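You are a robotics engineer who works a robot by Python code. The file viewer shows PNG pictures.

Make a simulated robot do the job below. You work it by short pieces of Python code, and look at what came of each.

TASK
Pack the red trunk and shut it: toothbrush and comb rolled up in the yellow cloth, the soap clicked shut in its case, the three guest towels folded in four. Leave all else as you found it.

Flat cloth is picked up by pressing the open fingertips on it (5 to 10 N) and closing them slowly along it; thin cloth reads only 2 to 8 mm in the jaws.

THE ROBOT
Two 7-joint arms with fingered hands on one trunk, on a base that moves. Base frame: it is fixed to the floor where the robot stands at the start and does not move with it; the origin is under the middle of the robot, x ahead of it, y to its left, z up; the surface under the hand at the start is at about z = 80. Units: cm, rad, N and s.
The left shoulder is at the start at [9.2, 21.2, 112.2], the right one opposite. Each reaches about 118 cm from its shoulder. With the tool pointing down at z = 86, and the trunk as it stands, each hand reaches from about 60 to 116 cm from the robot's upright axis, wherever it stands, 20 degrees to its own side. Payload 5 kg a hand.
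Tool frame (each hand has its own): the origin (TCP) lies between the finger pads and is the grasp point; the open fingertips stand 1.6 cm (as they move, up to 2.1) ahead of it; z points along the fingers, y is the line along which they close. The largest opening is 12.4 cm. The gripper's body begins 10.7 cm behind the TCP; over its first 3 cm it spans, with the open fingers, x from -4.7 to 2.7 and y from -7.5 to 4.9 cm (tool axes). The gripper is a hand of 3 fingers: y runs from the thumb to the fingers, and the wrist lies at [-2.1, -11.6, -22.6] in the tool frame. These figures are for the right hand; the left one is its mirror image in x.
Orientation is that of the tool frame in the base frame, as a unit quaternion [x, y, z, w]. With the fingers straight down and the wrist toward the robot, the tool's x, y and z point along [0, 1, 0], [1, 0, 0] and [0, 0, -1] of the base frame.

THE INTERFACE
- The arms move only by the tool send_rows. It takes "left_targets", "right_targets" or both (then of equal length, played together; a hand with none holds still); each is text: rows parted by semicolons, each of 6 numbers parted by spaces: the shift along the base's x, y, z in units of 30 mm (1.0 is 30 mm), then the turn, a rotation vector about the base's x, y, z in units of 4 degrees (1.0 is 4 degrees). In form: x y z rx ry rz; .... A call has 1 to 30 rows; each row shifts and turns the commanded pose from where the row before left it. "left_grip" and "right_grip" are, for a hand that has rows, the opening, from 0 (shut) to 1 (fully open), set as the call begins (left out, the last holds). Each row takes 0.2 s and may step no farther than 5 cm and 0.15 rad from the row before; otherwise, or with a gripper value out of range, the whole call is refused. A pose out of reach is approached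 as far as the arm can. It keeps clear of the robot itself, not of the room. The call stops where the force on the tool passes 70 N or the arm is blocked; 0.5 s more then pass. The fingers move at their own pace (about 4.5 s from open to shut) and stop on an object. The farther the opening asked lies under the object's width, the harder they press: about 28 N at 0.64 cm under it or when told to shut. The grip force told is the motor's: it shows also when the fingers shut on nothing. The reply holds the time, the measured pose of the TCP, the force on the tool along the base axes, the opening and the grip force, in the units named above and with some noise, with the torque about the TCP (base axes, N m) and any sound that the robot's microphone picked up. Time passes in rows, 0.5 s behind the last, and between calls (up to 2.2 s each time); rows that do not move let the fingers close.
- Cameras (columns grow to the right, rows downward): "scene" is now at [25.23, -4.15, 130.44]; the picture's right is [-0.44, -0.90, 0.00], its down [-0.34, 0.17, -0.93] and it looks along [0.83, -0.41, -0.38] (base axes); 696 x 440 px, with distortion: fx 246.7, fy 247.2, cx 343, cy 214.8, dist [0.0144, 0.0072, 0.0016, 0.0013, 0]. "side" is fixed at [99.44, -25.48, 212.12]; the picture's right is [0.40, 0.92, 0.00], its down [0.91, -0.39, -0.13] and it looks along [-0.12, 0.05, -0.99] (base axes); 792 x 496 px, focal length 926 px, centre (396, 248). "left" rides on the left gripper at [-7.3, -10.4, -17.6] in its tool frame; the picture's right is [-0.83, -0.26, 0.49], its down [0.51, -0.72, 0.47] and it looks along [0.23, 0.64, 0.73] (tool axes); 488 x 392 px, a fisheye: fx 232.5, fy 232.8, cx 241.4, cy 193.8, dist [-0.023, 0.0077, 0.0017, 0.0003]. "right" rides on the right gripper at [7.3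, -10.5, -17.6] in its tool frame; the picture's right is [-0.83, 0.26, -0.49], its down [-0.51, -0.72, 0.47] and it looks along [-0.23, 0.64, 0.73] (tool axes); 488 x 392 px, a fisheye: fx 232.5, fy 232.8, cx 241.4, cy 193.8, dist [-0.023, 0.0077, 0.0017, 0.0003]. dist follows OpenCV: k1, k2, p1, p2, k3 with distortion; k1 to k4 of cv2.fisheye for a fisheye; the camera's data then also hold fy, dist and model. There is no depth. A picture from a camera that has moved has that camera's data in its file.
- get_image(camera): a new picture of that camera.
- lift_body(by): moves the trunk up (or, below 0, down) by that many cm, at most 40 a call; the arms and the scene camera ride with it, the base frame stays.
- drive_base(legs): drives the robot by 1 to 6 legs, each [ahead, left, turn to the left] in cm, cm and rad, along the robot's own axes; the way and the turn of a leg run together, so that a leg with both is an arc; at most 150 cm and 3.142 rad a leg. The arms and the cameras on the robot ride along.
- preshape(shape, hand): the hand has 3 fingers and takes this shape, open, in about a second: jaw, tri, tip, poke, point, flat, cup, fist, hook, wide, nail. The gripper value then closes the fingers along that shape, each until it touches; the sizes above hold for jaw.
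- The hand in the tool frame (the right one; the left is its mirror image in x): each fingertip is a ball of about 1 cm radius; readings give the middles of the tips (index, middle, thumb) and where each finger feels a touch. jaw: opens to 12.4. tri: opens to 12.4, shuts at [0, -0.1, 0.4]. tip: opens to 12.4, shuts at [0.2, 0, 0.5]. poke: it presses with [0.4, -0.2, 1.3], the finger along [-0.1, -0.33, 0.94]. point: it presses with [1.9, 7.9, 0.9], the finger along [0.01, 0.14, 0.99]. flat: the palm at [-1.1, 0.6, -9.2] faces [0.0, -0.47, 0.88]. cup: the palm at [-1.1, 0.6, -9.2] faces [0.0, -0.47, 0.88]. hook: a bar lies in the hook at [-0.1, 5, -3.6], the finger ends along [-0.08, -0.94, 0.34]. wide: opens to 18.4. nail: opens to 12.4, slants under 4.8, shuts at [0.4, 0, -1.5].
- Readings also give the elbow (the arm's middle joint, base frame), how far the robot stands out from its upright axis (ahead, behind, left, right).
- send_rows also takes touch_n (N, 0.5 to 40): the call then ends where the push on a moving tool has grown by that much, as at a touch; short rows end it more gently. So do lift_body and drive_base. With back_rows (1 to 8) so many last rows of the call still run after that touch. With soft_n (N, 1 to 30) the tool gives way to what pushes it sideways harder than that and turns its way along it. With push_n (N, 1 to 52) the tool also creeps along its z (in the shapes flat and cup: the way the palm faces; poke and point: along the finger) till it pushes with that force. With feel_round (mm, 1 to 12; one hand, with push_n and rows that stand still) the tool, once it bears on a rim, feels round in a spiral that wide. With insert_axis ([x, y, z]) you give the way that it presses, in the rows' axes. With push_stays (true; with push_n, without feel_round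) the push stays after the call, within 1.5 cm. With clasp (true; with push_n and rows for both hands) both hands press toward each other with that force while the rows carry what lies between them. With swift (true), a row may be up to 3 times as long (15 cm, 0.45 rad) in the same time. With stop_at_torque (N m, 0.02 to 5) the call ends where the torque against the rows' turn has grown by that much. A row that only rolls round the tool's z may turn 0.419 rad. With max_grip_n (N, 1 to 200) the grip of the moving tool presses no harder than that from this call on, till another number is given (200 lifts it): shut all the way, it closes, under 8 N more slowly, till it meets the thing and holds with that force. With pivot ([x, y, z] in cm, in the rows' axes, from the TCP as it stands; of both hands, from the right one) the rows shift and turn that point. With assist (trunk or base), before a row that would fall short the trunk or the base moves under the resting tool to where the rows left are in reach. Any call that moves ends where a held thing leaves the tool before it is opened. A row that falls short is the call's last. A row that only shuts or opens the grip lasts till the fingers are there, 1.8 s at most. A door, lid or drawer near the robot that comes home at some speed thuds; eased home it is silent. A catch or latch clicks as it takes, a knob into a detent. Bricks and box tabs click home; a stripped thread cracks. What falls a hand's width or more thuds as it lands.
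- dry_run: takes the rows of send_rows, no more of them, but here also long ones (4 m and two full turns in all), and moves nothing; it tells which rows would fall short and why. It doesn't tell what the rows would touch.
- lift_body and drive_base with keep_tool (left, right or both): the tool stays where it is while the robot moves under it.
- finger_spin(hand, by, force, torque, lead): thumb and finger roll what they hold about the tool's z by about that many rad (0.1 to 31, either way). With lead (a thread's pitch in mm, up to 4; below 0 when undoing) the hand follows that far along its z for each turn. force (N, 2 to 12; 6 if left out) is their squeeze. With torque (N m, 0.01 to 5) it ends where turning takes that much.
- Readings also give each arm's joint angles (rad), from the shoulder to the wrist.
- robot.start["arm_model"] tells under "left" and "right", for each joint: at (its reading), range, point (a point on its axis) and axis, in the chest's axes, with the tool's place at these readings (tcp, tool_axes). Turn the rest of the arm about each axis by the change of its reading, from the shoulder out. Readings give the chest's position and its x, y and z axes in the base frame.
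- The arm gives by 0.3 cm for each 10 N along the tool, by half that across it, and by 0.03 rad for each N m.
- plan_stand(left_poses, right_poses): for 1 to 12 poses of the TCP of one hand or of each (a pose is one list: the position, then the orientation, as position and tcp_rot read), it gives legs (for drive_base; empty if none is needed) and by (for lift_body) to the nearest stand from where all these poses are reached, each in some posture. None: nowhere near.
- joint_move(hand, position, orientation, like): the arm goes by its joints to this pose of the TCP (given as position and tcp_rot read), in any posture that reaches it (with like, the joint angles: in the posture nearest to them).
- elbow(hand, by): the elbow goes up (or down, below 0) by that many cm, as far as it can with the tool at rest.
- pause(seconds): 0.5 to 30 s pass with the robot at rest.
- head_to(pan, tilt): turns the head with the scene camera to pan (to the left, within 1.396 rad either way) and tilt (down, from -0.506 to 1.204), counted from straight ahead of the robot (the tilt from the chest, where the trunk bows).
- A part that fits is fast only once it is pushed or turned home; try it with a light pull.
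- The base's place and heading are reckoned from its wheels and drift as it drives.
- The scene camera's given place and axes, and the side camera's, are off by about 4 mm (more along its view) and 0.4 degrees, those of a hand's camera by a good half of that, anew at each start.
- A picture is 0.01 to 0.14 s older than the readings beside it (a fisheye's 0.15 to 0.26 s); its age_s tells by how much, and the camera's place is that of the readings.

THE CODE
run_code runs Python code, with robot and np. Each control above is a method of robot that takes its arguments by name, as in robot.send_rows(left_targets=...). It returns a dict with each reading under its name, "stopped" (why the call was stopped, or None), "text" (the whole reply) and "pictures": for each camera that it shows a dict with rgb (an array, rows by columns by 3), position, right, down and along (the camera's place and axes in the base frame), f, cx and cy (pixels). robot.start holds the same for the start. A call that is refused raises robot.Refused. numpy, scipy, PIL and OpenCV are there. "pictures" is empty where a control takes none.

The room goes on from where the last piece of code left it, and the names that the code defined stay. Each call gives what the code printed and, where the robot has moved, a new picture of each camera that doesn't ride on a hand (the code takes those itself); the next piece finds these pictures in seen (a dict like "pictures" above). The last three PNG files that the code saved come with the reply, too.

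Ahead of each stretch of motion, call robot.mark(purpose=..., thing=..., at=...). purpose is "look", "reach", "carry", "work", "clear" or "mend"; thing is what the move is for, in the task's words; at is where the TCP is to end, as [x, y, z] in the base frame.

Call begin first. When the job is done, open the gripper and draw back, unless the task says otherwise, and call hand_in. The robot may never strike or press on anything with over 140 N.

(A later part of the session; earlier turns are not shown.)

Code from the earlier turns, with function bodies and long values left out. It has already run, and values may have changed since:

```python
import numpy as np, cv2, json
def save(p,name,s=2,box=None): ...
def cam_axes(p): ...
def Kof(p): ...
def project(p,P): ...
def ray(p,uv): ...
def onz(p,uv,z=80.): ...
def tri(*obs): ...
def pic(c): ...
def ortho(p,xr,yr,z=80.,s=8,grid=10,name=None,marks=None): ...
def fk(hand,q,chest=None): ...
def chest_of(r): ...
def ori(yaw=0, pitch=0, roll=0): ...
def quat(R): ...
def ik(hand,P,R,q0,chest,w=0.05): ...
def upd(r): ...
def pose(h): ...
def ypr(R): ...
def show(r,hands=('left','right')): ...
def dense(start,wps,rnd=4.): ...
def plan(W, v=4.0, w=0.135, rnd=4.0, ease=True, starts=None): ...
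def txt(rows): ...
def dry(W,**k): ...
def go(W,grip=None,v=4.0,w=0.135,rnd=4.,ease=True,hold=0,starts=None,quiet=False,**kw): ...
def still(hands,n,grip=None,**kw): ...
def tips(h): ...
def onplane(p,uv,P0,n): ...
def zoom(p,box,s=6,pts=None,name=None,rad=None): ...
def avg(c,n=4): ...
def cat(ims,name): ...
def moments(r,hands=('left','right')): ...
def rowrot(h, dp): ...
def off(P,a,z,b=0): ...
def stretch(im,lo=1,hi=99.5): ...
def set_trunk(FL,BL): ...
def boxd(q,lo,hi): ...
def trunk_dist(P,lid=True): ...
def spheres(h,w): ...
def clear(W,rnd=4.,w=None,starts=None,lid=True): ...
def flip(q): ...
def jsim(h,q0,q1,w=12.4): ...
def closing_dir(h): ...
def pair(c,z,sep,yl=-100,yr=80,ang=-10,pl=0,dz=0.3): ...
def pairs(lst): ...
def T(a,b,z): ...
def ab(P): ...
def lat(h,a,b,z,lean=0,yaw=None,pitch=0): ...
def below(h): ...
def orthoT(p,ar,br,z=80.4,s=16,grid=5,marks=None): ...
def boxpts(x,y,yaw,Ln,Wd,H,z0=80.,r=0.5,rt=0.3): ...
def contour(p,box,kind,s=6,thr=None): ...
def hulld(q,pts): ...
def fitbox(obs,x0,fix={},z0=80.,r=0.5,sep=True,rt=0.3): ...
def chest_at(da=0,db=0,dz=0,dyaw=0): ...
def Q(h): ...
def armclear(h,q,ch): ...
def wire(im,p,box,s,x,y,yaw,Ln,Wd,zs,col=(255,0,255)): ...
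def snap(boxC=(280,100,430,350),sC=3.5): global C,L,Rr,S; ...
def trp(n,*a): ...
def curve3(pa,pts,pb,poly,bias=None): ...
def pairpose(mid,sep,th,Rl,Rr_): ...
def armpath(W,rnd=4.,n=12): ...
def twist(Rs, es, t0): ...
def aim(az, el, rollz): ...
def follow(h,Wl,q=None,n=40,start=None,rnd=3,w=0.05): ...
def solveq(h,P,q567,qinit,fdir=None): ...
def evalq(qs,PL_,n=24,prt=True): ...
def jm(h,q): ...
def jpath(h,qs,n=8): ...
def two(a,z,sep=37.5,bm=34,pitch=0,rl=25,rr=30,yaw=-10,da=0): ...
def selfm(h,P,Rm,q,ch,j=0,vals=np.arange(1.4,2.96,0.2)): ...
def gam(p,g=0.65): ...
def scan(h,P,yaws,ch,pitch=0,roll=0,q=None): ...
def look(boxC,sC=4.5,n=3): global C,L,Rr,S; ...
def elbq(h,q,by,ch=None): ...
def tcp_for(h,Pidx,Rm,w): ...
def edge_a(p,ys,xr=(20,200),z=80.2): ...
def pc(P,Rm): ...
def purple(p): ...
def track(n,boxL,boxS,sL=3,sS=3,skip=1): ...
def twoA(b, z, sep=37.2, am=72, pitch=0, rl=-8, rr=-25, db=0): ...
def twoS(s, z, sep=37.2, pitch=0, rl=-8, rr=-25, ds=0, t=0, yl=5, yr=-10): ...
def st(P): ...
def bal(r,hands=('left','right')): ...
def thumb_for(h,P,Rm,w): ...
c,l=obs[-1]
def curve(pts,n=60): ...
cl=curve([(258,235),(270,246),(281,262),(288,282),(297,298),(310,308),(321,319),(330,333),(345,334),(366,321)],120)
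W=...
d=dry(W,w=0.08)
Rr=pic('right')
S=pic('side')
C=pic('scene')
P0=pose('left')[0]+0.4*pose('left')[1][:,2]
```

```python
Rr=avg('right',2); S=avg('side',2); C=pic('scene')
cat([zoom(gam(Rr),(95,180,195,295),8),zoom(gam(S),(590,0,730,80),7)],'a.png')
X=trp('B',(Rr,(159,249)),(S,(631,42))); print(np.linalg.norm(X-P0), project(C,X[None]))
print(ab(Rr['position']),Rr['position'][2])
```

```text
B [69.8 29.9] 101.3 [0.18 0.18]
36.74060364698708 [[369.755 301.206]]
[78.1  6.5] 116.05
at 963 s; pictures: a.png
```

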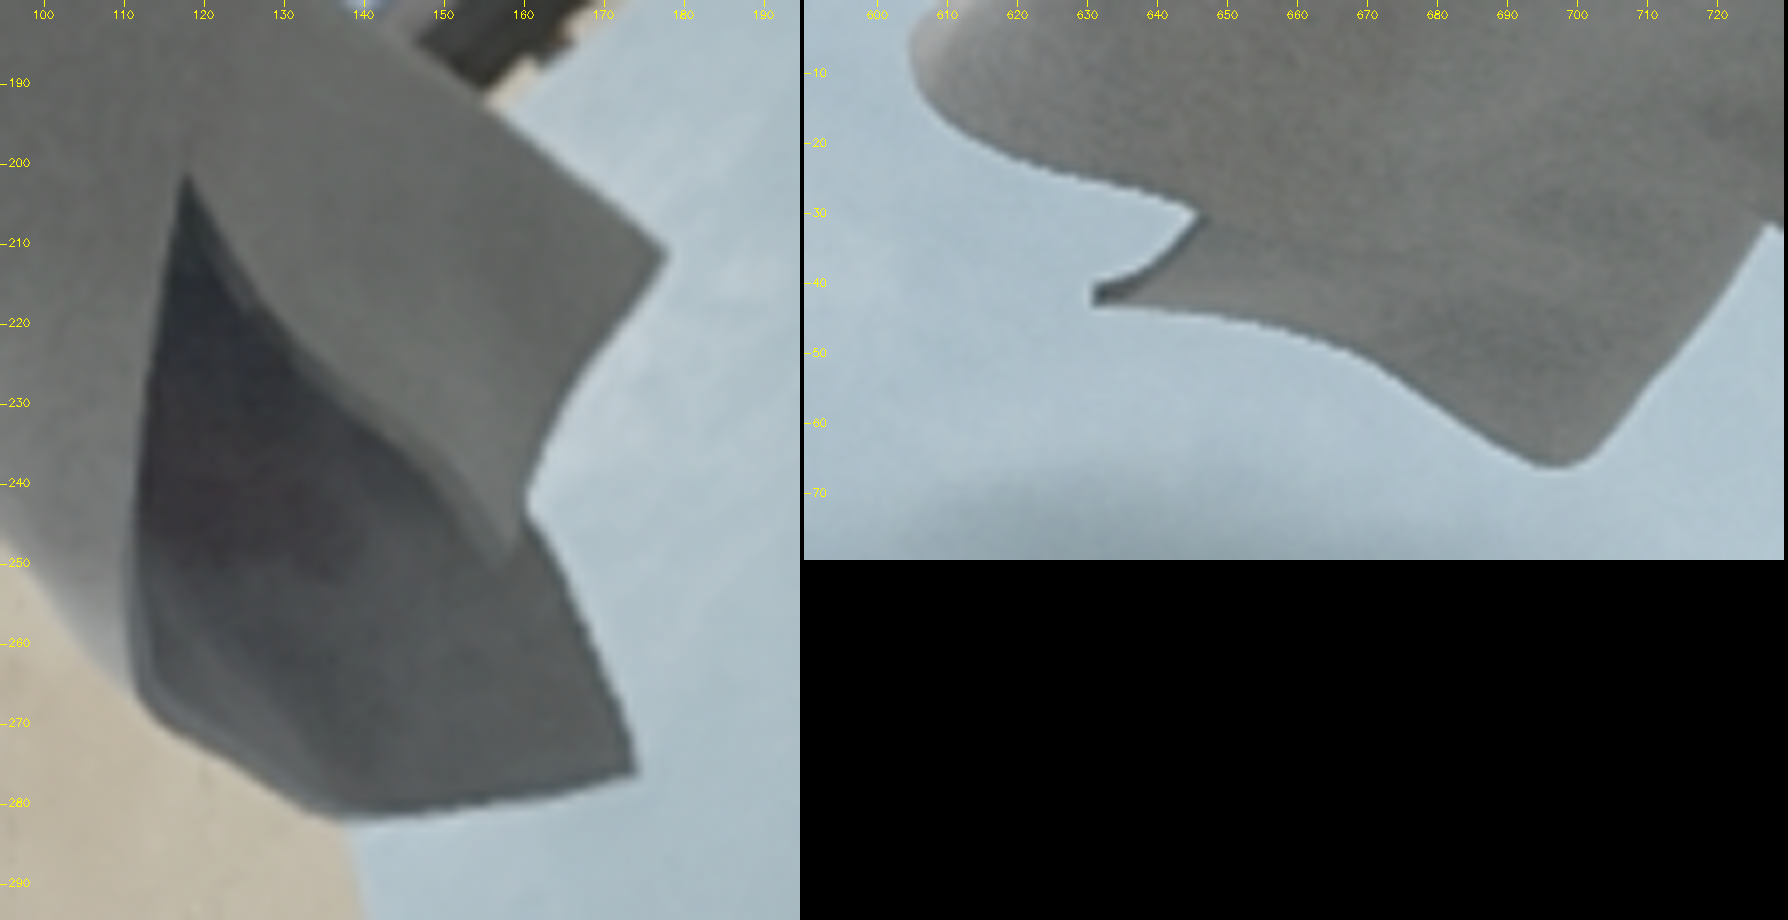

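```python
def match(p1,pts1,p2,pts2):
    cl=curve(pts2,150); out=[]
    for uv in pts1:
        res=[(tri((p1,uv),(p2,tuple(q))),q) for q in cl]; (X,e),q=min(res,key=lambda r:r[0][1][0]); out.append(X)
        print(uv,q.round(0),ab(X),X[2].round(1),e.round(2),np.linalg.norm(X-P0).round(1))
    return np.array(out)
E1=match(S,[(631,43),(640,43.5),(650,45),(660,47),(670,51),(685,61),(697,67)],Rr,[(157,251),(160.5,242),(163,233),(170,222),(178,211)])
E2=match(S,[(631,41),(636,39.5),(641,37),(647,30)],Rr,[(157,251),(150,240),(140,231.5),(130,222),(118,202)])
E3=match(S,[(606,8),(612,19),(628,24),(646,29)],Rr,[(118,202),(113,230),(111,255),(113,268),(137,282)])
# sway
for k in range(5):
    show(robot.pause(seconds=0.5),()) if False else None
print(project(Rr,tips('right')).round(0),project(S,tips('right')).round(0))
zoom(gam(S),(520,0,730,170),5,pts=tips('right'),name='a.png')
```

```text
(631, 43) [160. 244.] [70.3 29.7] 101.9 [0.01 0.01] 36.2
(640, 43.5) [161. 239.] [70.6 30.8] 101.6 [0. 0.] 36.4
(650, 45) [163. 233.] [70.9 32.1] 101.4 [0.01 0.01] 36.5
(660, 47) [166. 228.] [71.3 33.4] 100.8 [0.01 0.01] 36.9
(670, 51) [170. 222.] [72.  34.6] 100.5 [0. 0.] 37.3
(685, 61) [177. 212.] [73.6 36.3] 100.0 [0.01 0.01] 37.9
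(697, 67) [178. 211.] [74. 38.] 99.1 [0.47 0.47] 39.0
(631, 41) [150. 240.] [70.3 29.2] 103.4 [0.23 0.23] 34.8
(636, 39.5) [151. 242.] [70.  30.1] 102.7 [0.29 0.29] 35.4
(641, 37) [150. 240.] [69.7 30.8] 102.5 [0.28 0.28] 35.4
(647, 30) [151. 241.] [69.  32.1] 101.7 [0.06 0.06] 36.1
(606, 8) [111. 256.] [66.8 26.3] 106.7 [0. 0.] 32.3
(612, 19) [113. 236.] [68.8 26.1] 108.2 [0.01 0.01] 30.8
(628, 24) [116. 216.] [70.1 27.5] 109.0 [0. 0.] 29.8
(646, 29) [118. 202.] [71.  29.3] 109.3 [0.24 0.24] 29.1
[[247. 220.]
 [293. 231.]
 [231. 271.]] [[606. 128.]
 [560. 149.]
 [566. 103.]]
at 963 s; pictures: a.png
```

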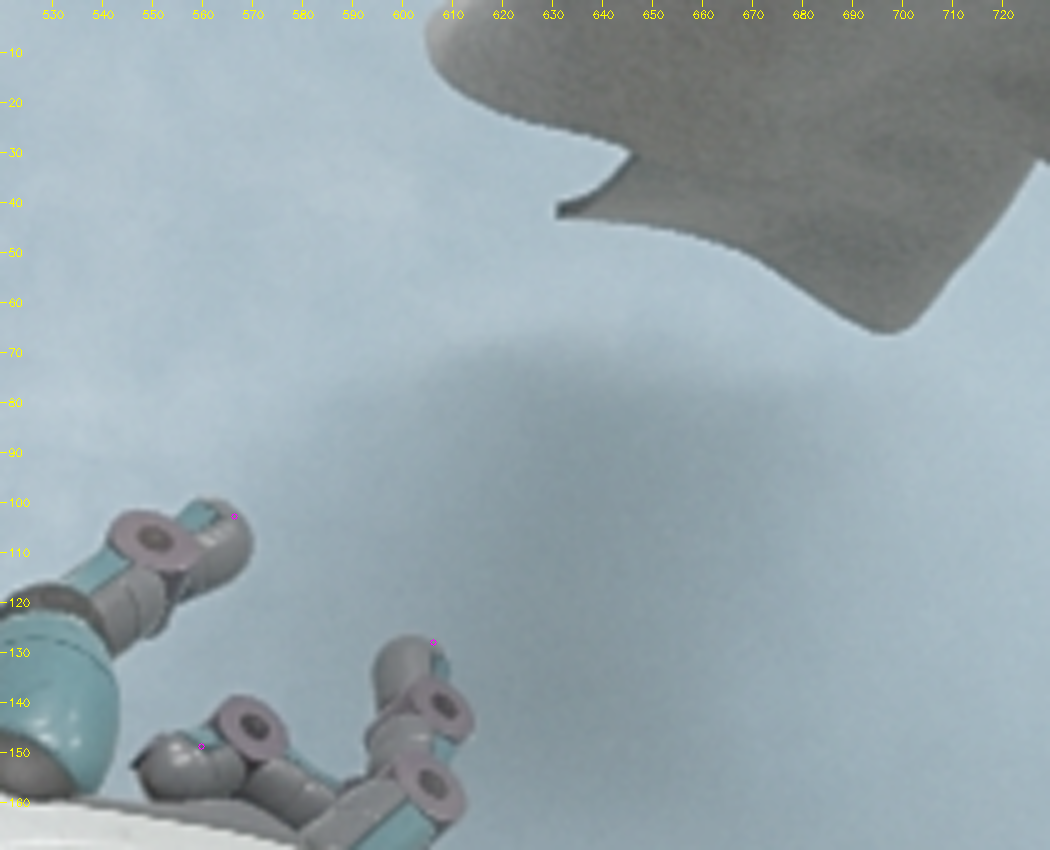

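```python
S2=dict(S); S2['cx']=S['cx']-4; S2['cy']=S['cy']+4.3
print(project(S2,tips('right')).round(0))
PB=trp('B',(Rr,(157,251)),(S2,(631,42.5)))
E1=match(S2,[(640,43.5),(650,45),(660,47),(670,51),(685,61)],Rr,[(157,251),(160.5,242),(163,233),(170,222),(178,211)])
E3=match(S2,[(606,8),(612,19),(628,24),(640,27)],Rr,[(118,202),(113,230),(111,255),(113,268),(137,282)])
E4=match(C,[(377,288),(378,297),(370,308),(360,320),(350,331),(339,338)],Rr,[(118,202),(113,230),(111,255),(113,268),(137,282),(174,276)])
```

```text
[[602. 132.]
 [556. 153.]
 [562. 107.]]
B [69.2 30.7] 100.8 [0.25 0.25]
(640, 43.5) [161. 242.] [69.9 31.8] 100.8 [0. 0.] 37.0
(650, 45) [162. 236.] [70.3 33. ] 100.6 [0. 0.] 37.1
(660, 47) [165. 230.] [70.8 34.3] 100.2 [0. 0.] 37.4
(670, 51) [168. 225.] [71.4 35.5] 99.9 [0. 0.] 37.9
(685, 61) [176. 214.] [73.  37.1] 99.5 [0. 0.] 38.4
(606, 8) [134. 280.] [64.5 28.7] 101.1 [0. 0.] 37.4
(612, 19) [112. 238.] [68.3 26.9] 107.7 [0.01 0.01] 31.1
(628, 24) [115. 218.] [69.6 28.3] 108.6 [0.01 0.01] 29.9
(640, 27) [117. 206.] [70.4 29.4] 109.0 [0. 0.] 29.3
(377, 288) [113. 230.] [68.6 27.8] 108.0 [0.01 0.01] 30.6
(378, 297) [111. 252.] [66.8 27.1] 106.6 [0.01 0.01] 32.1
(370, 308) [113. 267.] [64.4 28.6] 104.4 [0.01 0.01] 34.1
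(360, 320) [129. 277.] [63.1 30.9] 100.4 [0.01 0.01] 37.8
(350, 331) [137. 282.] [61.6 33.4] 97.1 [0.15 0.15] 41.1
(339, 338) [137. 282.] [60.  36.1] 95.2 [0.18 0.18] 43.2
at 963 s; pictures: none, as the robot has not moved
```

```python
Rg=ori(4,0,80)
Pt=T(69.9,32.3,102.3)
Ppre=Pt-4.2*Rg[:,2]
W={'right':[pc(T(73,23,102.5),ori(14,0,73)),pc(Ppre,Rg)]}
Wt={'right':W['right']+[pc(Pt,Rg)]}
d=dry(Wt,v=1.5,w=0.08); print(clear(Wt,w=3),armpath(Wt))
E=np.r_[E3[1:],E4]; Ed=np.concatenate([np.linspace(E4[i],E4[i+1],5) for i in range(5)]+[E3[1:]])
for P in (Ppre,Pt-2*Rg[:,2],Pt):
    Sg=spheres('right',2.9); Cs=pc(P,Rg)[0]+Sg[:,:3]@Rg.T
    dd=np.linalg.norm(Cs[:,None]-Ed[None],axis=2).min(1)-Sg[:,3]; print(dd.round(1))
if 'every row' in d['text']:
    robot.mark(purpose='reach',thing='grey guest towel',at=Pt.round(1).tolist())
    r=go(W,v=1.6,w=0.08,grip={'right':3.0},hold=2)
    Rr=avg('right',2); S=avg('side',2); C=pic('scene'); tp=tips('right')
    cat([zoom(gam(Rr),(150,150,300,320),6),zoom(gam(S),(570,0,720,100),6,pts=tp)],'a.png')
```

```text
13 rows: every row is in reach
right fingertips at the last pose, as now bent (base frame): [[77.2, 20.0, 102.4], [74.5, 13.4, 102.1], [71.4, 19.5, 102.3]]
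{'right': (6.6, 13, 2.0)} {'right': (3.8, np.float64(2.6), 0.0, [25.0, -24.0, 97.0], [0.7, 0.4, -0.7, 1.6, 1.5, -0.6, 0.5])}
[ 4.9  7.1  2.7  6.1  8.   7.4  9.3 10.3 11.7  2.4  5.3  8.4 12.2 18.3 16.1]
[ 5.3  7.5  2.9  5.6  7.7  6.5  8.7  8.7 10.3  1.4  3.4  6.5 10.2 16.2 14.1]
[ 6.2  8.2  3.1  5.8  7.9  6.1  8.4  7.4  9.2  0.8  2.   5.   8.4 14.4 12.4]
t 965.7 stopped: None
  right [74.74, 15.13, 103.03] ypr [ 4.  -0.1 80. ] F [0.4, -1.5, 0.4] w 3.04 gf 0.0 elb [24.81, -26.2, 98.08]
  > left_mean force: [-0.91, 0.12, -0.33]
  > right_mean force: [0.64, -1.34, 0.24]
  > right joints allow a turn about the tool's z of: [2.967, -2.793]
at 966 s; pictures: scene, side, a.png
```

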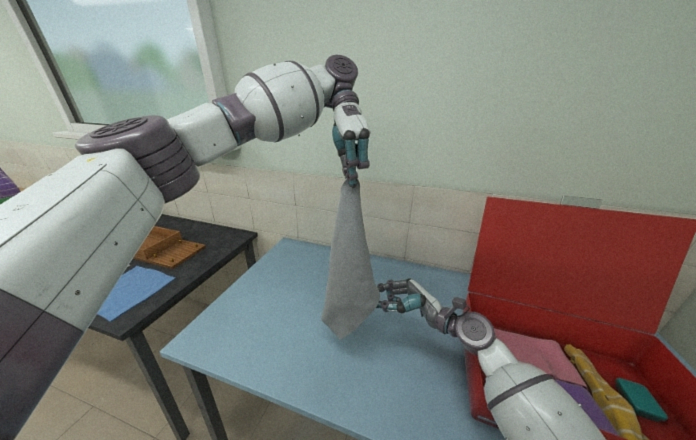

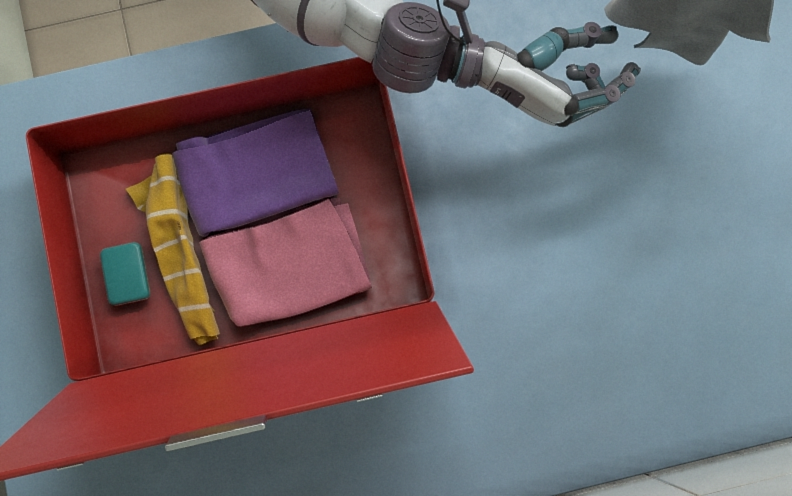

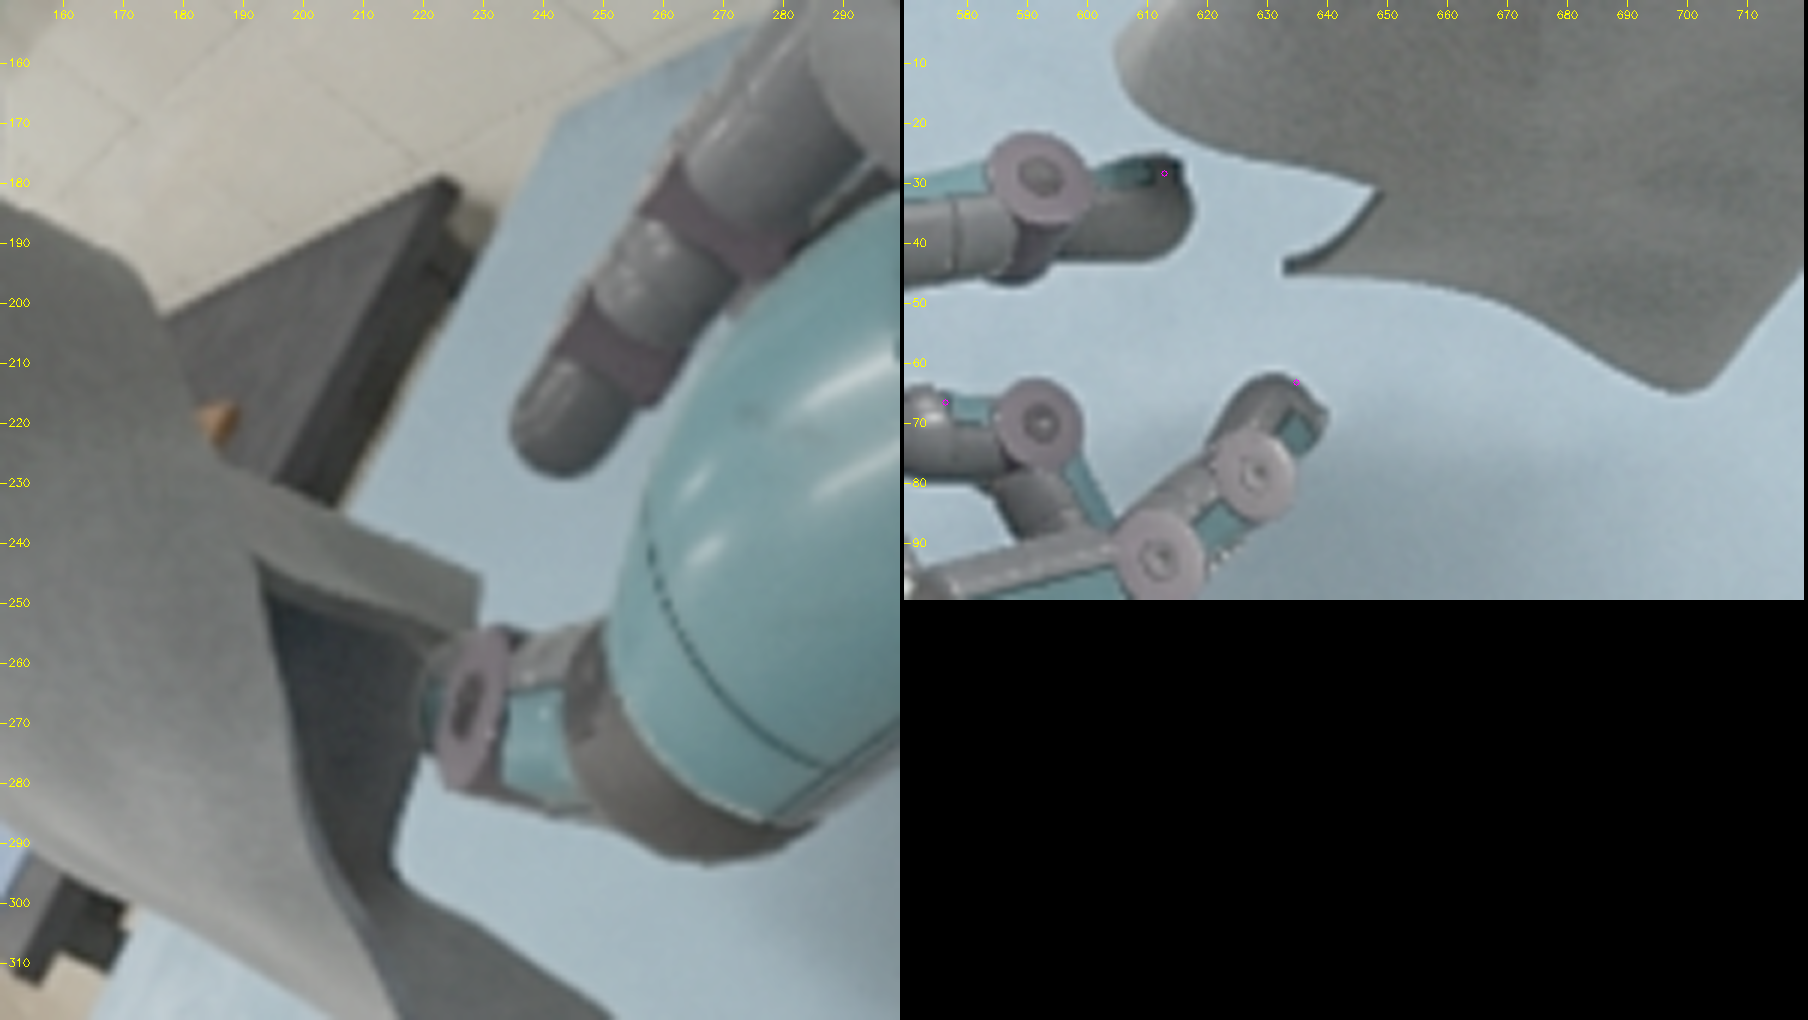

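```python
S2=dict(S); S2['cx']=S['cx']-3.5; S2['cy']=S['cy']+5.8
for uv in ((226,258),(228,261),(230,264)): trp('B',(Rr,uv),(S2,(633,44)))
r=go({'right':[pc(Pt+T(0.15,0.1,0),Rg)]},v=0.9,hold=1)
Rr=avg('right',2); S=avg('side',2); C=pic('scene'); tp=tips('right')
cat([zoom(gam(Rr),(170,180,290,310),7),zoom(gam(S),(590,0,720,90),7,pts=tp)],'a.png')
zoom(gam(C),(335,260,425,345),9,pts=tp,name='b.png')
```

```text
B [69.7 30.5] 102.3 [0.3 0.3]
B [69.6 30.7] 101.9 [0.3 0.3]
B [69.5 30.8] 101.5 [0.3 0.3]
t 968.8 stopped: None
  right [74.7, 19.44, 102.43] ypr [ 4.1 -0.1 80.1] F [0.6, -1.6, 0.3] w 3.04 gf 0.0 elb [25.69, -23.89, 97.5]
  > right joints allow a turn about the tool's z of: [2.967, -2.967]
at 969 s; pictures: scene, side, a.png, b.png
```

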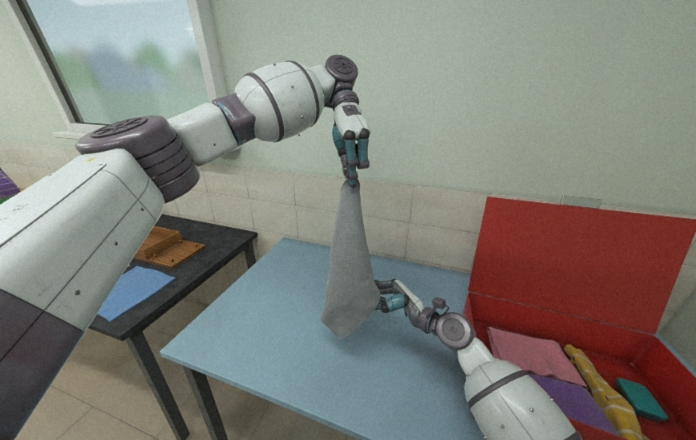

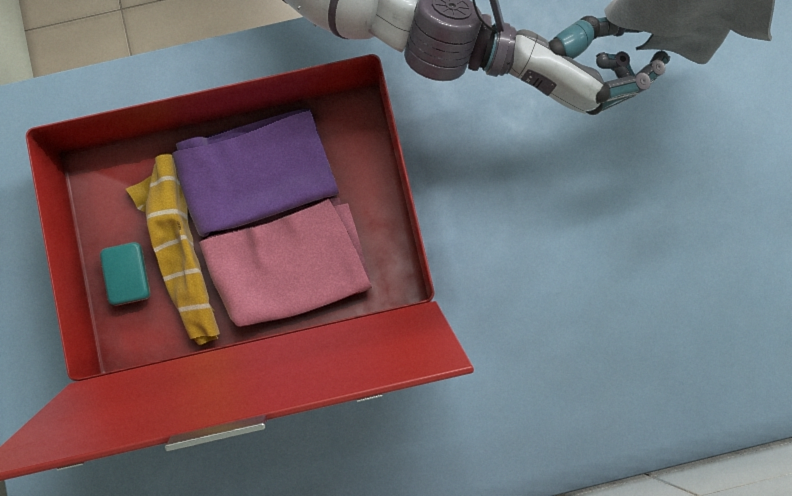

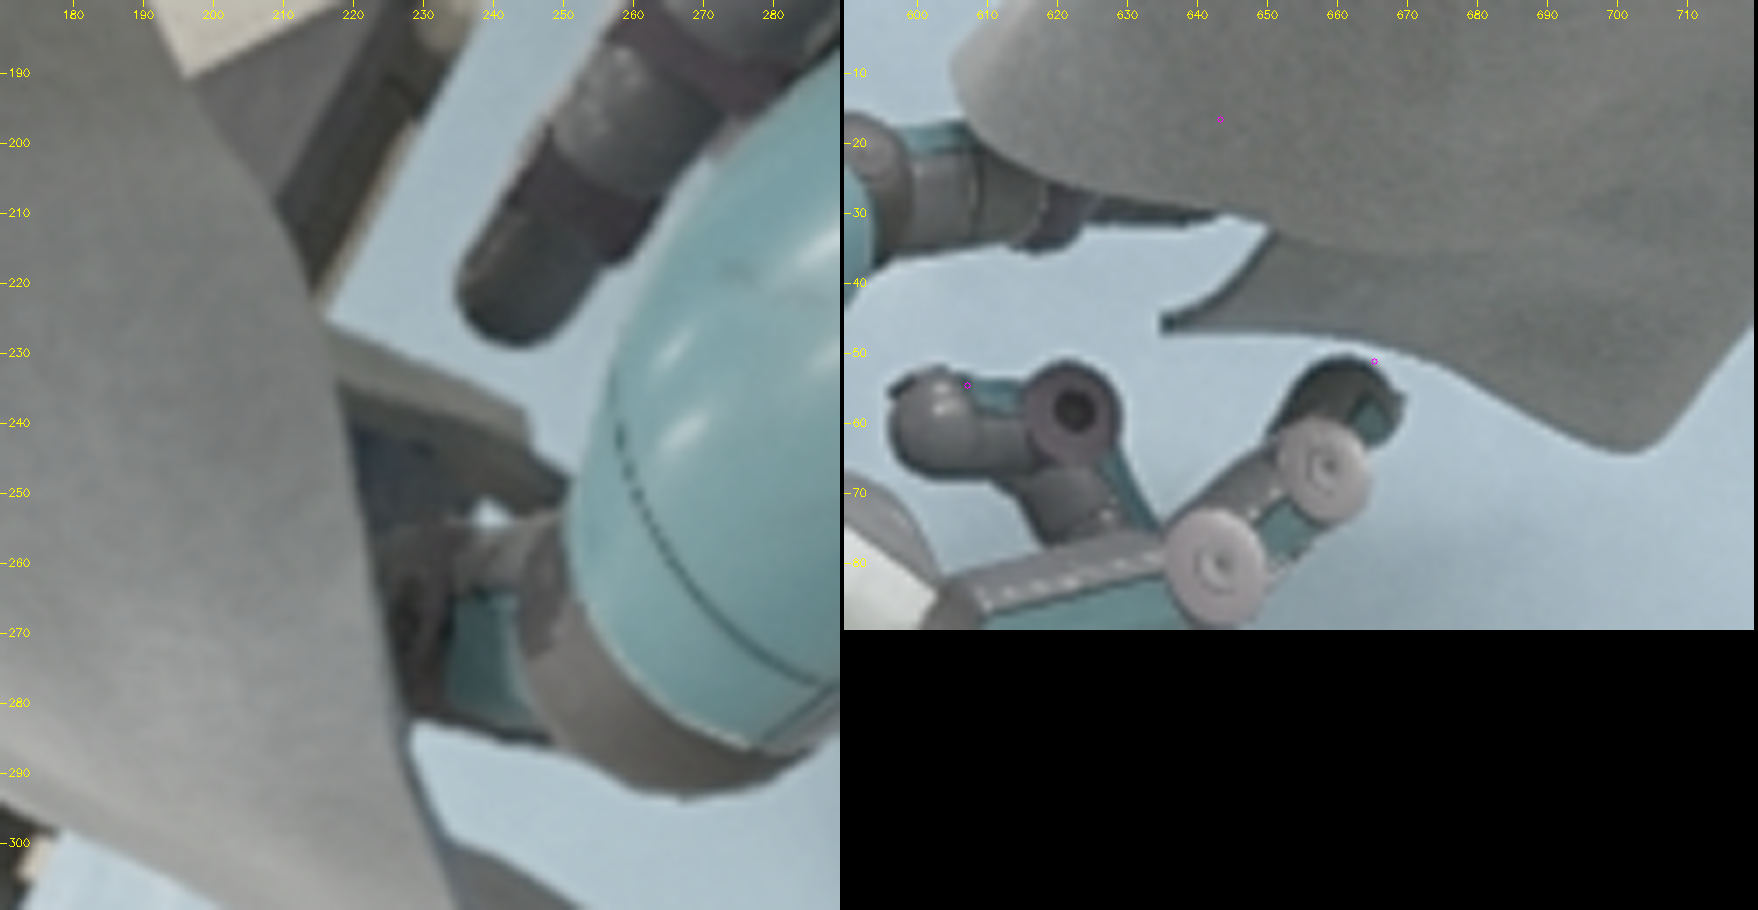

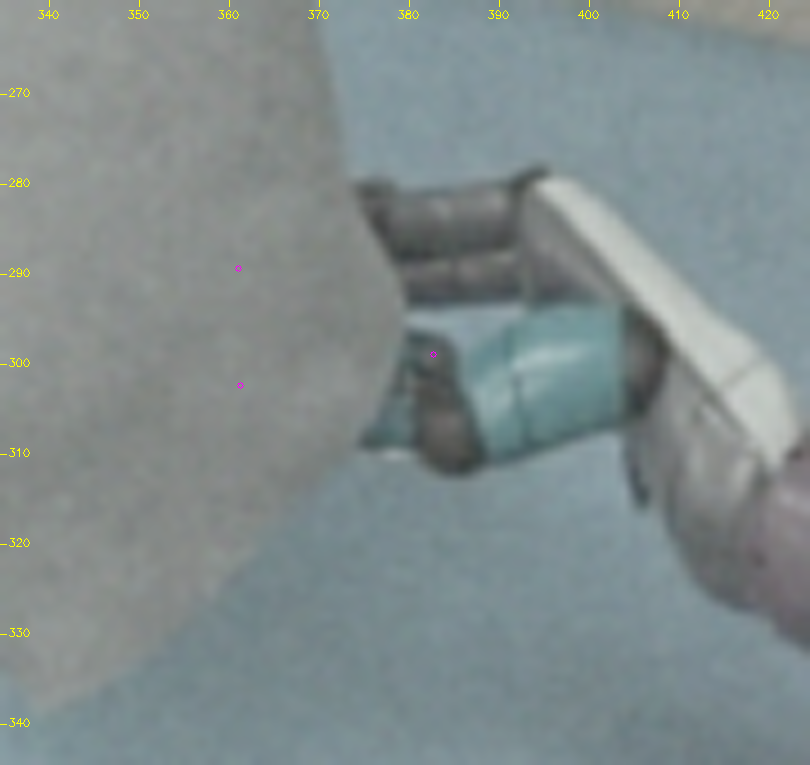

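```python
S2=dict(S); S2['cx']=S['cx']-4; S2['cy']=S['cy']+6
p,Rm=pose('right'); cen=p+0.43*Rm[:,2]; print(ab(cen),cen[2], project(S2,cen[None]),project(Rr,cen[None]))
E2=match(S2,[(635,44.5),(638,43.5),(641,42),(646,38),(650,33.5)],Rr,[(262,258),(250,251),(238,243),(228,239),(218,237)])
E1=match(S2,[(640,47),(650,47.5),(660,48.5),(675,51.5),(690,60),(701,64.5)],Rr,[(262,257),(251,249),(246,245),(245,238)])
print(project(Rr,np.array([T(70,31,z) for z in (100,101,102,103,105,107)])).round(0))
print(project(Rr,np.array([T(70.3,b,101) for b in (31,32,33,35)])).round(0))
```

```text
[70.1 32.5] 102.35585130165069 [[649.776  40.819]] [[240.054 243.476]]
(635, 44.5) [259. 256.] [69.6 31.2] 100.7 [0. 0.] 37.2
(638, 43.5) [255. 254.] [69.7 31.5] 101.0 [0. 0.] 36.8
(641, 42) [250. 251.] [69.7 31.7] 101.5 [0. 0.] 36.3
(646, 38) [237. 243.] [69.8 31.9] 103.0 [0. 0.] 34.8
(650, 33.5) [227. 239.] [69.7 32.2] 103.9 [0. 0.] 33.8
(640, 47) [259. 255.] [70.  31.9] 100.2 [0. 0.] 37.6
(650, 47.5) [252. 250.] [70.4 33. ] 100.5 [0. 0.] 37.2
(660, 48.5) [247. 246.] [70.8 34.2] 100.6 [0. 0.] 37.1
(675, 51.5) [246. 245.] [71.4 36.2] 99.5 [0.1 0.1] 38.2
(690, 60) [249. 248.] [72.3 38.7] 97.5 [0. 0.] 40.4
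(701, 64.5) [250. 249.] [72.9 40.4] 96.2 [0. 0.] 41.9
[[267. 256.]
 [260. 251.]
 [252. 246.]
 [244. 240.]
 [226. 229.]
 [208. 215.]]
[[261. 248.]
 [254. 248.]
 [248. 248.]
 [238. 248.]]
at 969 s; pictures: none, as the robot has not moved
```

```python
r=go({'right':[(p+T(0.15,1.0,-0.1),Rm)]},v=0.6)
r=still(('right',),7,grip={'right':0},max_grip_n=20)
Rr=avg('right',2); S=avg('side',2); C=pic('scene'); tp=tips('right')
cat([zoom(gam(Rr),(170,180,290,310),7),zoom(gam(S),(590,0,720,90),7,pts=tp)],'a.png')
# plan to the two-hand hang
W=pairs([((T(66,41,135),ori(-105,5,-6)),(T(66,27,106),ori(2,0,66))),((T(60,48.5,130),ori(-55,2,-18)),(T(60,20,115),ori(-3,0,45))),two(53,125,36.6,bm=34,rl=28,rr=25)])
pL,_=dense(pose('left'),W['left']); pR,_=dense(pose('right'),W['right']); print(np.linalg.norm(pL-pR,axis=1)[::20].round(1))
d=dry(W,v=2.5,w=0.09); print(clear(W,w=0),armpath(W))
for h in W: print(follow(h,W[h],n=6).round(1))
```

```text
t 970.6 stopped: None
  right [74.99, 20.34, 102.28] ypr [ 4.1 -0.1 80.1] F [0.2, -2.0, 0.1] w 3.04 gf 0.1 elb [26.2, -23.4, 97.6]
  > right joints allow a turn about the tool's z of: [2.967, -2.793]
t 973.9 stopped: None
  right [74.99, 20.33, 102.31] ypr [ 4.  -0.  80.1] F [0.7, -1.4, 0.5] w 0.0 gf 20.2 elb [26.2, -23.38, 97.71]
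  > left_mean force: [-1.04, -0.1, -0.06]
  > right_mean force: [0.6, -1.41, 0.29]
  > right joints allow a turn about the tool's z of: [2.967, -2.793]
[35.8 34.7 33.8 33.  32.4 31.8 31.1 30.7 30.7 31.1 31.7 32.3 33.  33.9 35.1 36.6]
30 rows: every row is in reach
left fingertips at the last pose, as now bent (base frame): [[62.2, 41.6, 124.6], [61.8, 46.8, 130.7], [60.3, 42.3, 124.6]]
right fingertips at the last pose, as now bent (base frame): [[55.9, 6.7, 124.9], [53.9, 2.2, 131.2], [53.7, 6.7, 124.9]]
{'left': (37.7, 13, 0.0), 'right': (8.2, 13, 0.0)} {'left': (51.9, np.float64(0.0), 0.0, [18.0, 83.0, 136.0], [2.3, 1.6, -1.8, 2.2, 1.7, -1.0, 0.7]), 'right': (3.9, np.float64(0.0), 0.0, [35.0, -38.0, 118.0], [1.2, 0.7, -0.7, 2.4, 1.0, -1.8, 1.5])}
[[  0.    2.1   0.6  -1.6   1.1   2.5  -2.   -1.6   0.   52.3  53.4 147.3]
 [  0.6   2.1   0.8  -1.6   1.3   2.5  -1.7  -1.3   0.   48.3  61.5 146.7]
 [  1.2   2.1   1.   -1.7   1.5   2.4  -1.4  -0.9   0.   42.6  69.  145.8]
 [  1.8   2.2   1.2  -1.7   1.7   2.3  -1.2  -0.4   0.   34.8  75.9 143.5]
 [  2.4   2.2   1.4  -1.8   2.    2.   -1.    0.1   0.   26.1  80.7 140. ]
 [  3.    2.2   1.6  -1.8   2.2   1.7  -1.    0.7   0.   17.6  83.3 136. ]]
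[[  0.    0.7   0.4  -0.7   1.6   1.5  -0.6   0.5   0.   26.2 -23.4  97.6]
 [  0.6   0.7   0.4  -0.7   1.8   1.3  -0.7   0.8   0.   24.6 -27.6  98.8]
 [  1.2   0.7   0.5  -0.6   2.    1.   -0.8   1.    0.   23.6 -31.3 100.7]
 [  1.8   0.8   0.6  -0.6   2.2   0.9  -1.1   1.2   0.   24.8 -35.2 104.6]
 [  2.4   1.    0.7  -0.6   2.3   0.9  -1.4   1.4   0.   28.7 -37.2 109.9]
 [  3.    1.2   0.6  -0.7   2.4   0.9  -1.8   1.5   0.   34.7 -36.8 117. ]]
at 975 s; pictures: scene, side, a.png
```

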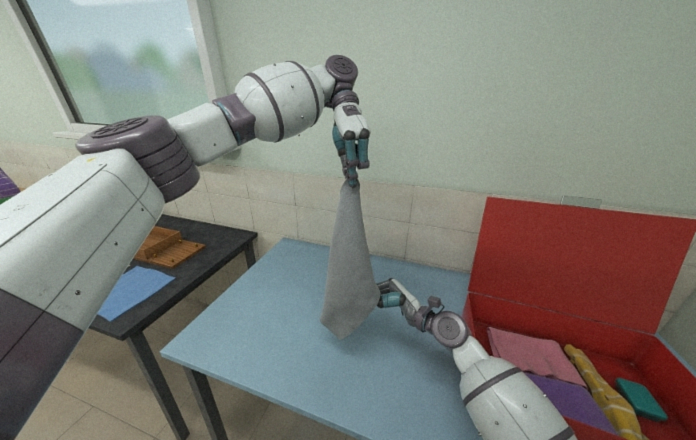

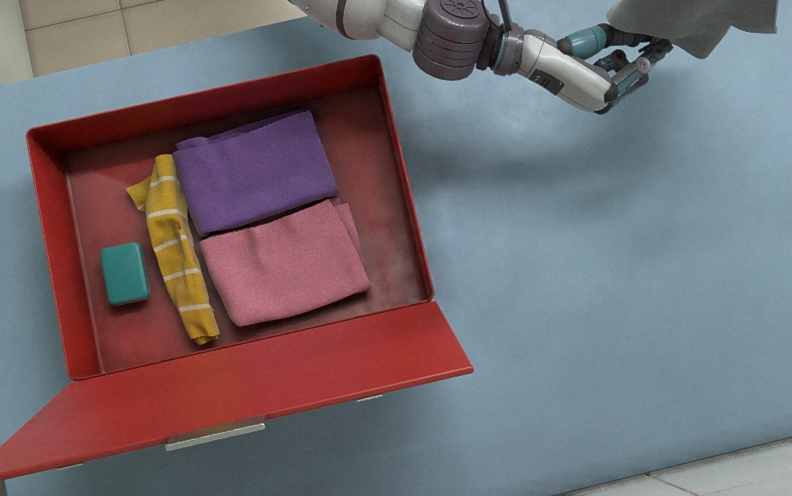

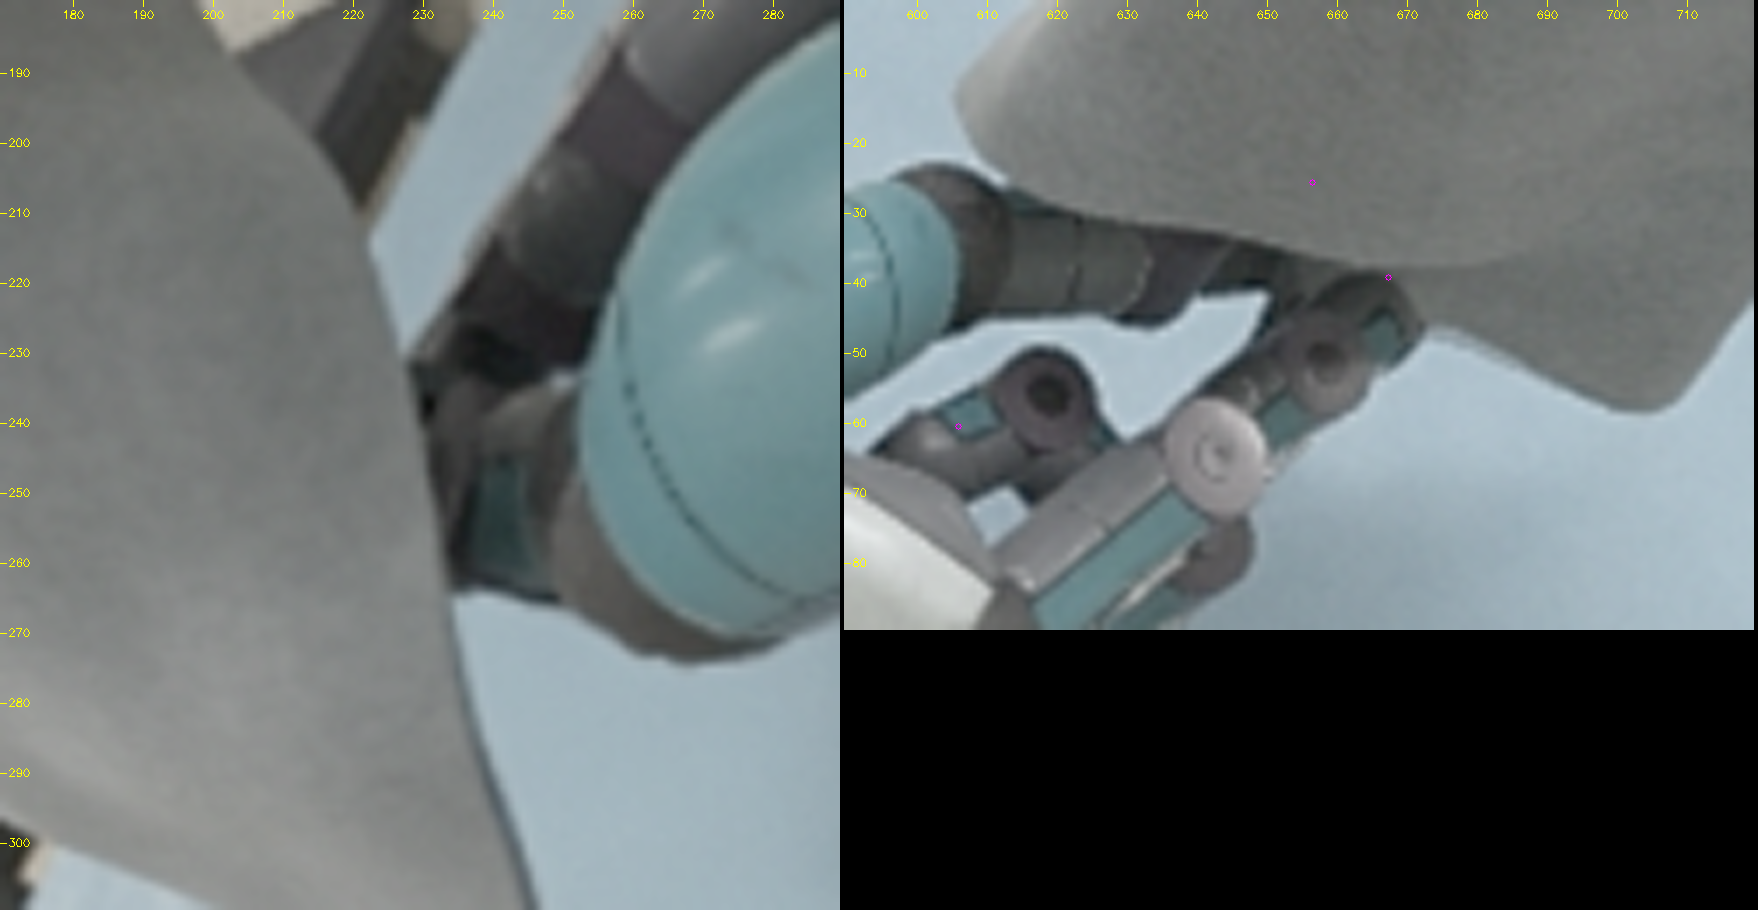

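```python
print([ (j['range']) for j in robot.start['arm_model']['left']['joints']] if 'joints' in robot.start['arm_model']['left'] else robot.start['arm_model']['left'].keys())
for yw,pit in ((40,-20),(70,-20),(100,-20),(100,5)):
    Wl=[(T(70,38,138),ori(-90,0,0)),(T(72,40,138),ori(-20,pit/2,0)),(T(73,40,138),ori(yw,pit,0))]
    print(yw,pit); dry({'left':Wl}); print(follow('left',Wl,n=4).round(1)[-2:])
for yw in (-50,-75,-100):
    for b in (36,28):
        Wr=[(T(70,22,102),ori(0,0,78)),(T(60,b-6,103),ori(yw/2,0,75)),(T(67,b,100),ori(yw,0,72))]
        print('R',yw,b); dry({'right':Wr}); print(armpath({'right':Wr}))
```

```text
dict_keys(['at', 'range', 'point', 'axis', 'slides', 'tcp', 'tool_axes'])
40 -20
27 rows: every row is in reach
left fingertips at the last pose, as now bent (base frame): [[79.6, 26.9, 137.1], [79.7, 29.1, 144.8], [78.1, 26.1, 137.8]]
[[  2.    2.4   0.8  -1.9   1.6   1.7  -1.3   0.6   0.   42.8  64.3 155.2]
 [  3.    2.5   0.7  -2.    1.5   1.8  -1.6   1.6   0.   44.3  58.1 160. ]]
70 -20
31 rows: every row is in reach
left fingertips at the last pose, as now bent (base frame): [[79.4, 27.3, 137.1], [78.3, 29.2, 144.8], [78.5, 25.8, 137.8]]
[[  2.    2.4   0.8  -1.9   1.6   1.7  -1.3   0.6   0.   42.8  64.3 155.2]
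 [  3.    2.5   0.6  -2.1   1.5   1.9  -1.7   2.1   0.   44.1  55.5 162.3]]
100 -20
35 rows: every row is in reach
left fingertips at the last pose, as now bent (base frame): [[79.0, 27.5, 137.1], [77.2, 28.6, 144.8], [79.0, 25.7, 137.8]]
[[  2.    2.4   0.8  -1.9   1.6   1.7  -1.3   0.6   0.   42.8  64.3 155.2]
 [  3.    2.6   0.5  -2.3   1.4   2.1  -1.7   2.5   0.   43.7  52.1 165. ]]
100 5
34 rows: every row is in reach
left fingertips at the last pose, as now bent (base frame): [[79.0, 27.8, 137.5], [77.7, 25.6, 145.0], [79.0, 25.9, 137.4]]
[[  2.    2.3   0.9  -1.7   1.8   1.5  -1.2   0.7   0.   41.5  68.2 150.8]
 [  3.    2.5   0.3  -2.3   1.3   1.9  -2.    2.5   0.   46.6  42.6 165.1]]
R -50 36
11 rows: every row is in reach
right fingertips at the last pose, as now bent (base frame): [[73.3, 23.6, 100.1], [66.6, 19.4, 101.0], [71.8, 25.1, 99.9]]
{'right': (3.8, np.float64(0.3), 0.0, [6.0, 13.0, 92.0], [0.1, -0.4, -0.4, 1.9, -0.5, -0.6, 1.5])}
R -50 28
11 rows: every row is in reach
right fingertips at the last pose, as now bent (base frame): [[71.9, 15.7, 100.1], [65.2, 11.6, 101.0], [70.4, 17.2, 99.9]]
{'right': (3.8, np.float64(0.3), 0.0, [4.0, 11.0, 91.0], [0.1, -0.3, -0.3, 2.0, -0.3, -0.6, 1.3])}
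R -75 36
14 rows: every row is in reach
right fingertips at the last pose, as now bent (base frame): [[73.1, 23.2, 100.1], [65.2, 22.3, 101.0], [72.4, 25.1, 99.9]]
{'right': (3.8, np.float64(0.3), 0.0, [9.0, 13.0, 92.0], [0.2, -0.4, -0.6, 1.7, -1.3, -1.0, 2.3])}
R -75 28
14 rows: every row is in reach
right fingertips at the last pose, as now bent (base frame): [[71.7, 15.3, 100.1], [63.9, 14.4, 101.0], [71.0, 17.3, 99.9]]
{'right': (3.8, np.float64(0.3), 0.0, [5.0, 13.0, 92.0], [0.1, -0.4, -0.5, 1.9, -1.2, -0.8, 2.1])}
R -100 36
17 rows: every row is in reach
right fingertips at the last pose, as now bent (base frame): [[72.7, 22.8, 100.1], [65.2, 25.4, 101.0], [72.9, 24.8, 99.9]]
{'right': (3.8, np.float64(0.3), 0.0, [19.0, 12.0, 94.0], [0.4, -0.4, -0.8, 1.5, -1.4, -1.6, 2.6])}
R -100 28
18 rows: every row is in reach
right fingertips at the last pose, as now bent (base frame): [[71.3, 15.0, 100.1], [63.8, 17.5, 101.0], [71.5, 17.0, 99.9]]
{'right': (3.8, np.float64(0.3), 0.0, [13.0, 13.0, 93.0], [0.3, -0.4, -0.6, 1.6, -1.5, -1.4, 2.5])}
at 981 s; pictures: scene, side
```

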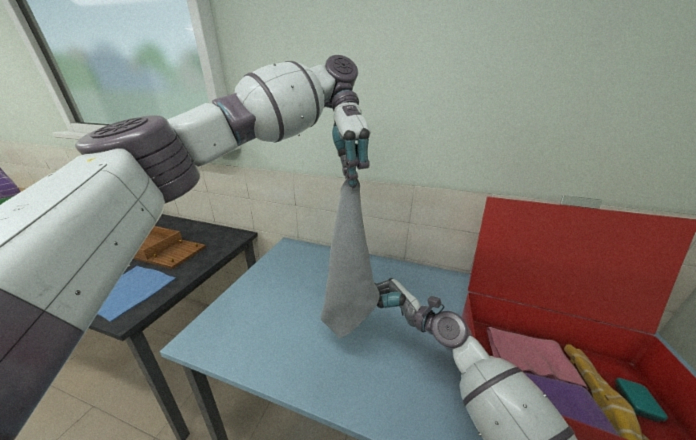

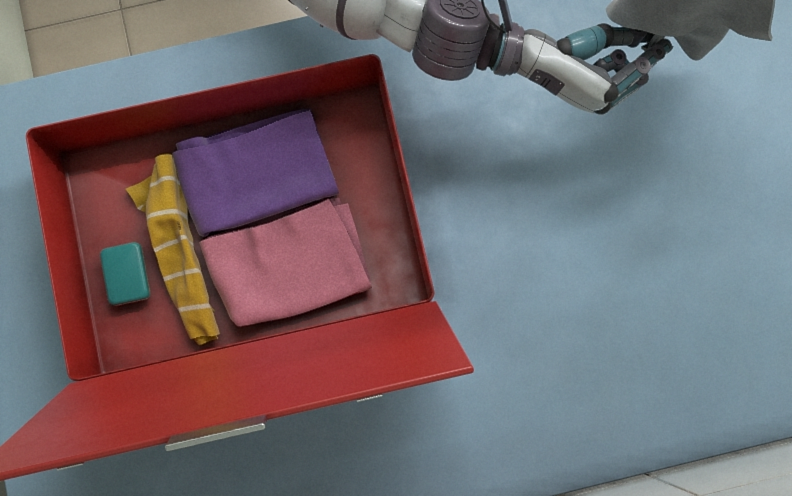

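```python
p,Rm=pose('right')
robot.mark(purpose='mend',thing='grey guest towel',at=T(68,30,100).round(1).tolist())
r=still(('right',),4,grip={'right':3.2})
pl,Rl=pose('left')
W={'right':[(p-9*Rm[:,2],Rm),(T(66,17,103),ori(-8,0,75)),(T(60,16,103),ori(-20,0,72)),(T(57,16,103),ori(-30,0,70))],
   'left':[(pl,Rl),(T(70,38,138),ori(-80,0,0)),(T(72,40,138),ori(0,-12,0)),(T(74,40,138),ori(75,-20,0))]}
d=dry(W,v=2.2,w=0.1); print(clear(W,w=3),armpath(W))
if 'every row' in d['text']:
    r=go(W,v=2.2,w=0.1)
    show(robot.pause(seconds=5),('left',)); print(Q('left').round(2),Q('right').round(2))
    look((280,160,430,360),5,n=1)
```

```text
t 982.3 stopped: None
  right [74.99, 20.33, 102.31] ypr [ 4.  -0.  80.1] F [0.7, -1.5, 0.1] w 3.28 gf 0.0 elb [26.2, -23.38, 97.71]
  > left_mean force: [-1.04, -0.1, -0.1]
  > right_mean force: [0.6, -1.48, 0.19]
  > right joints allow a turn about the tool's z of: [2.967, -2.793]
46 rows: every row is in reach
left fingertips at the last pose, as now bent (base frame): [[80.3, 27.2, 137.1], [79.1, 29.0, 144.8], [79.6, 25.6, 137.8]]
right fingertips at the last pose, as now bent (base frame): [[61.4, 5.1, 103.0], [55.6, 1.1, 103.8], [56.7, 7.5, 102.9]]
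{'right': (6.8, 13, 0.76), 'left': (37.7, 13, 0.0)} {'right': (3.8, np.float64(0.2), 0.0, [-0.0, -19.0, 90.0], [0.1, 0.3, -0.3, 2.3, 0.4, -0.8, 1.3]), 'left': (51.9, np.float64(0.9), 0.0, [43.0, 53.0, 165.0], [2.6, 0.5, -2.3, 1.4, 2.0, -1.6, 2.1])}
t 993.7 stopped: None
  right [58.93, 5.84, 102.99] ypr [-29.5   0.3  70.2] F [-0.2, 0.7, 0.1] w 3.28 gf 0.1 elb [-0.21, -20.8, 90.6]
  left [79.83, 26.52, 137.96] ypr [ 74.9 -19.9   0.1] F [-0.7, -0.2, -0.1] w 0.0 gf 20.2 elb [44.81, 54.5, 162.1]
  > left joints allow a turn about the tool's z of: [3.84, -1.047]
  > right joints allow a turn about the tool's z of: [1.92, -5.585]
t 998.7 stopped: None
  left [79.83, 26.53, 137.95] ypr [ 74.9 -19.9   0.1] F [-0.8, -0.2, -0.1] w 0.0 gf 20.1 elb [44.89, 54.5, 162.12]
  > left_mean force: [-0.76, -0.24, -0.11]
  > right_mean force: [-0.11, 0.7, 0.02]
[ 2.49  0.56 -2.12  1.43  1.91 -1.71  2.12] [ 0.1   0.35 -0.28  2.3   0.37 -0.77  1.33]
at 999 s; pictures: scene, side, a.png, b.png
```

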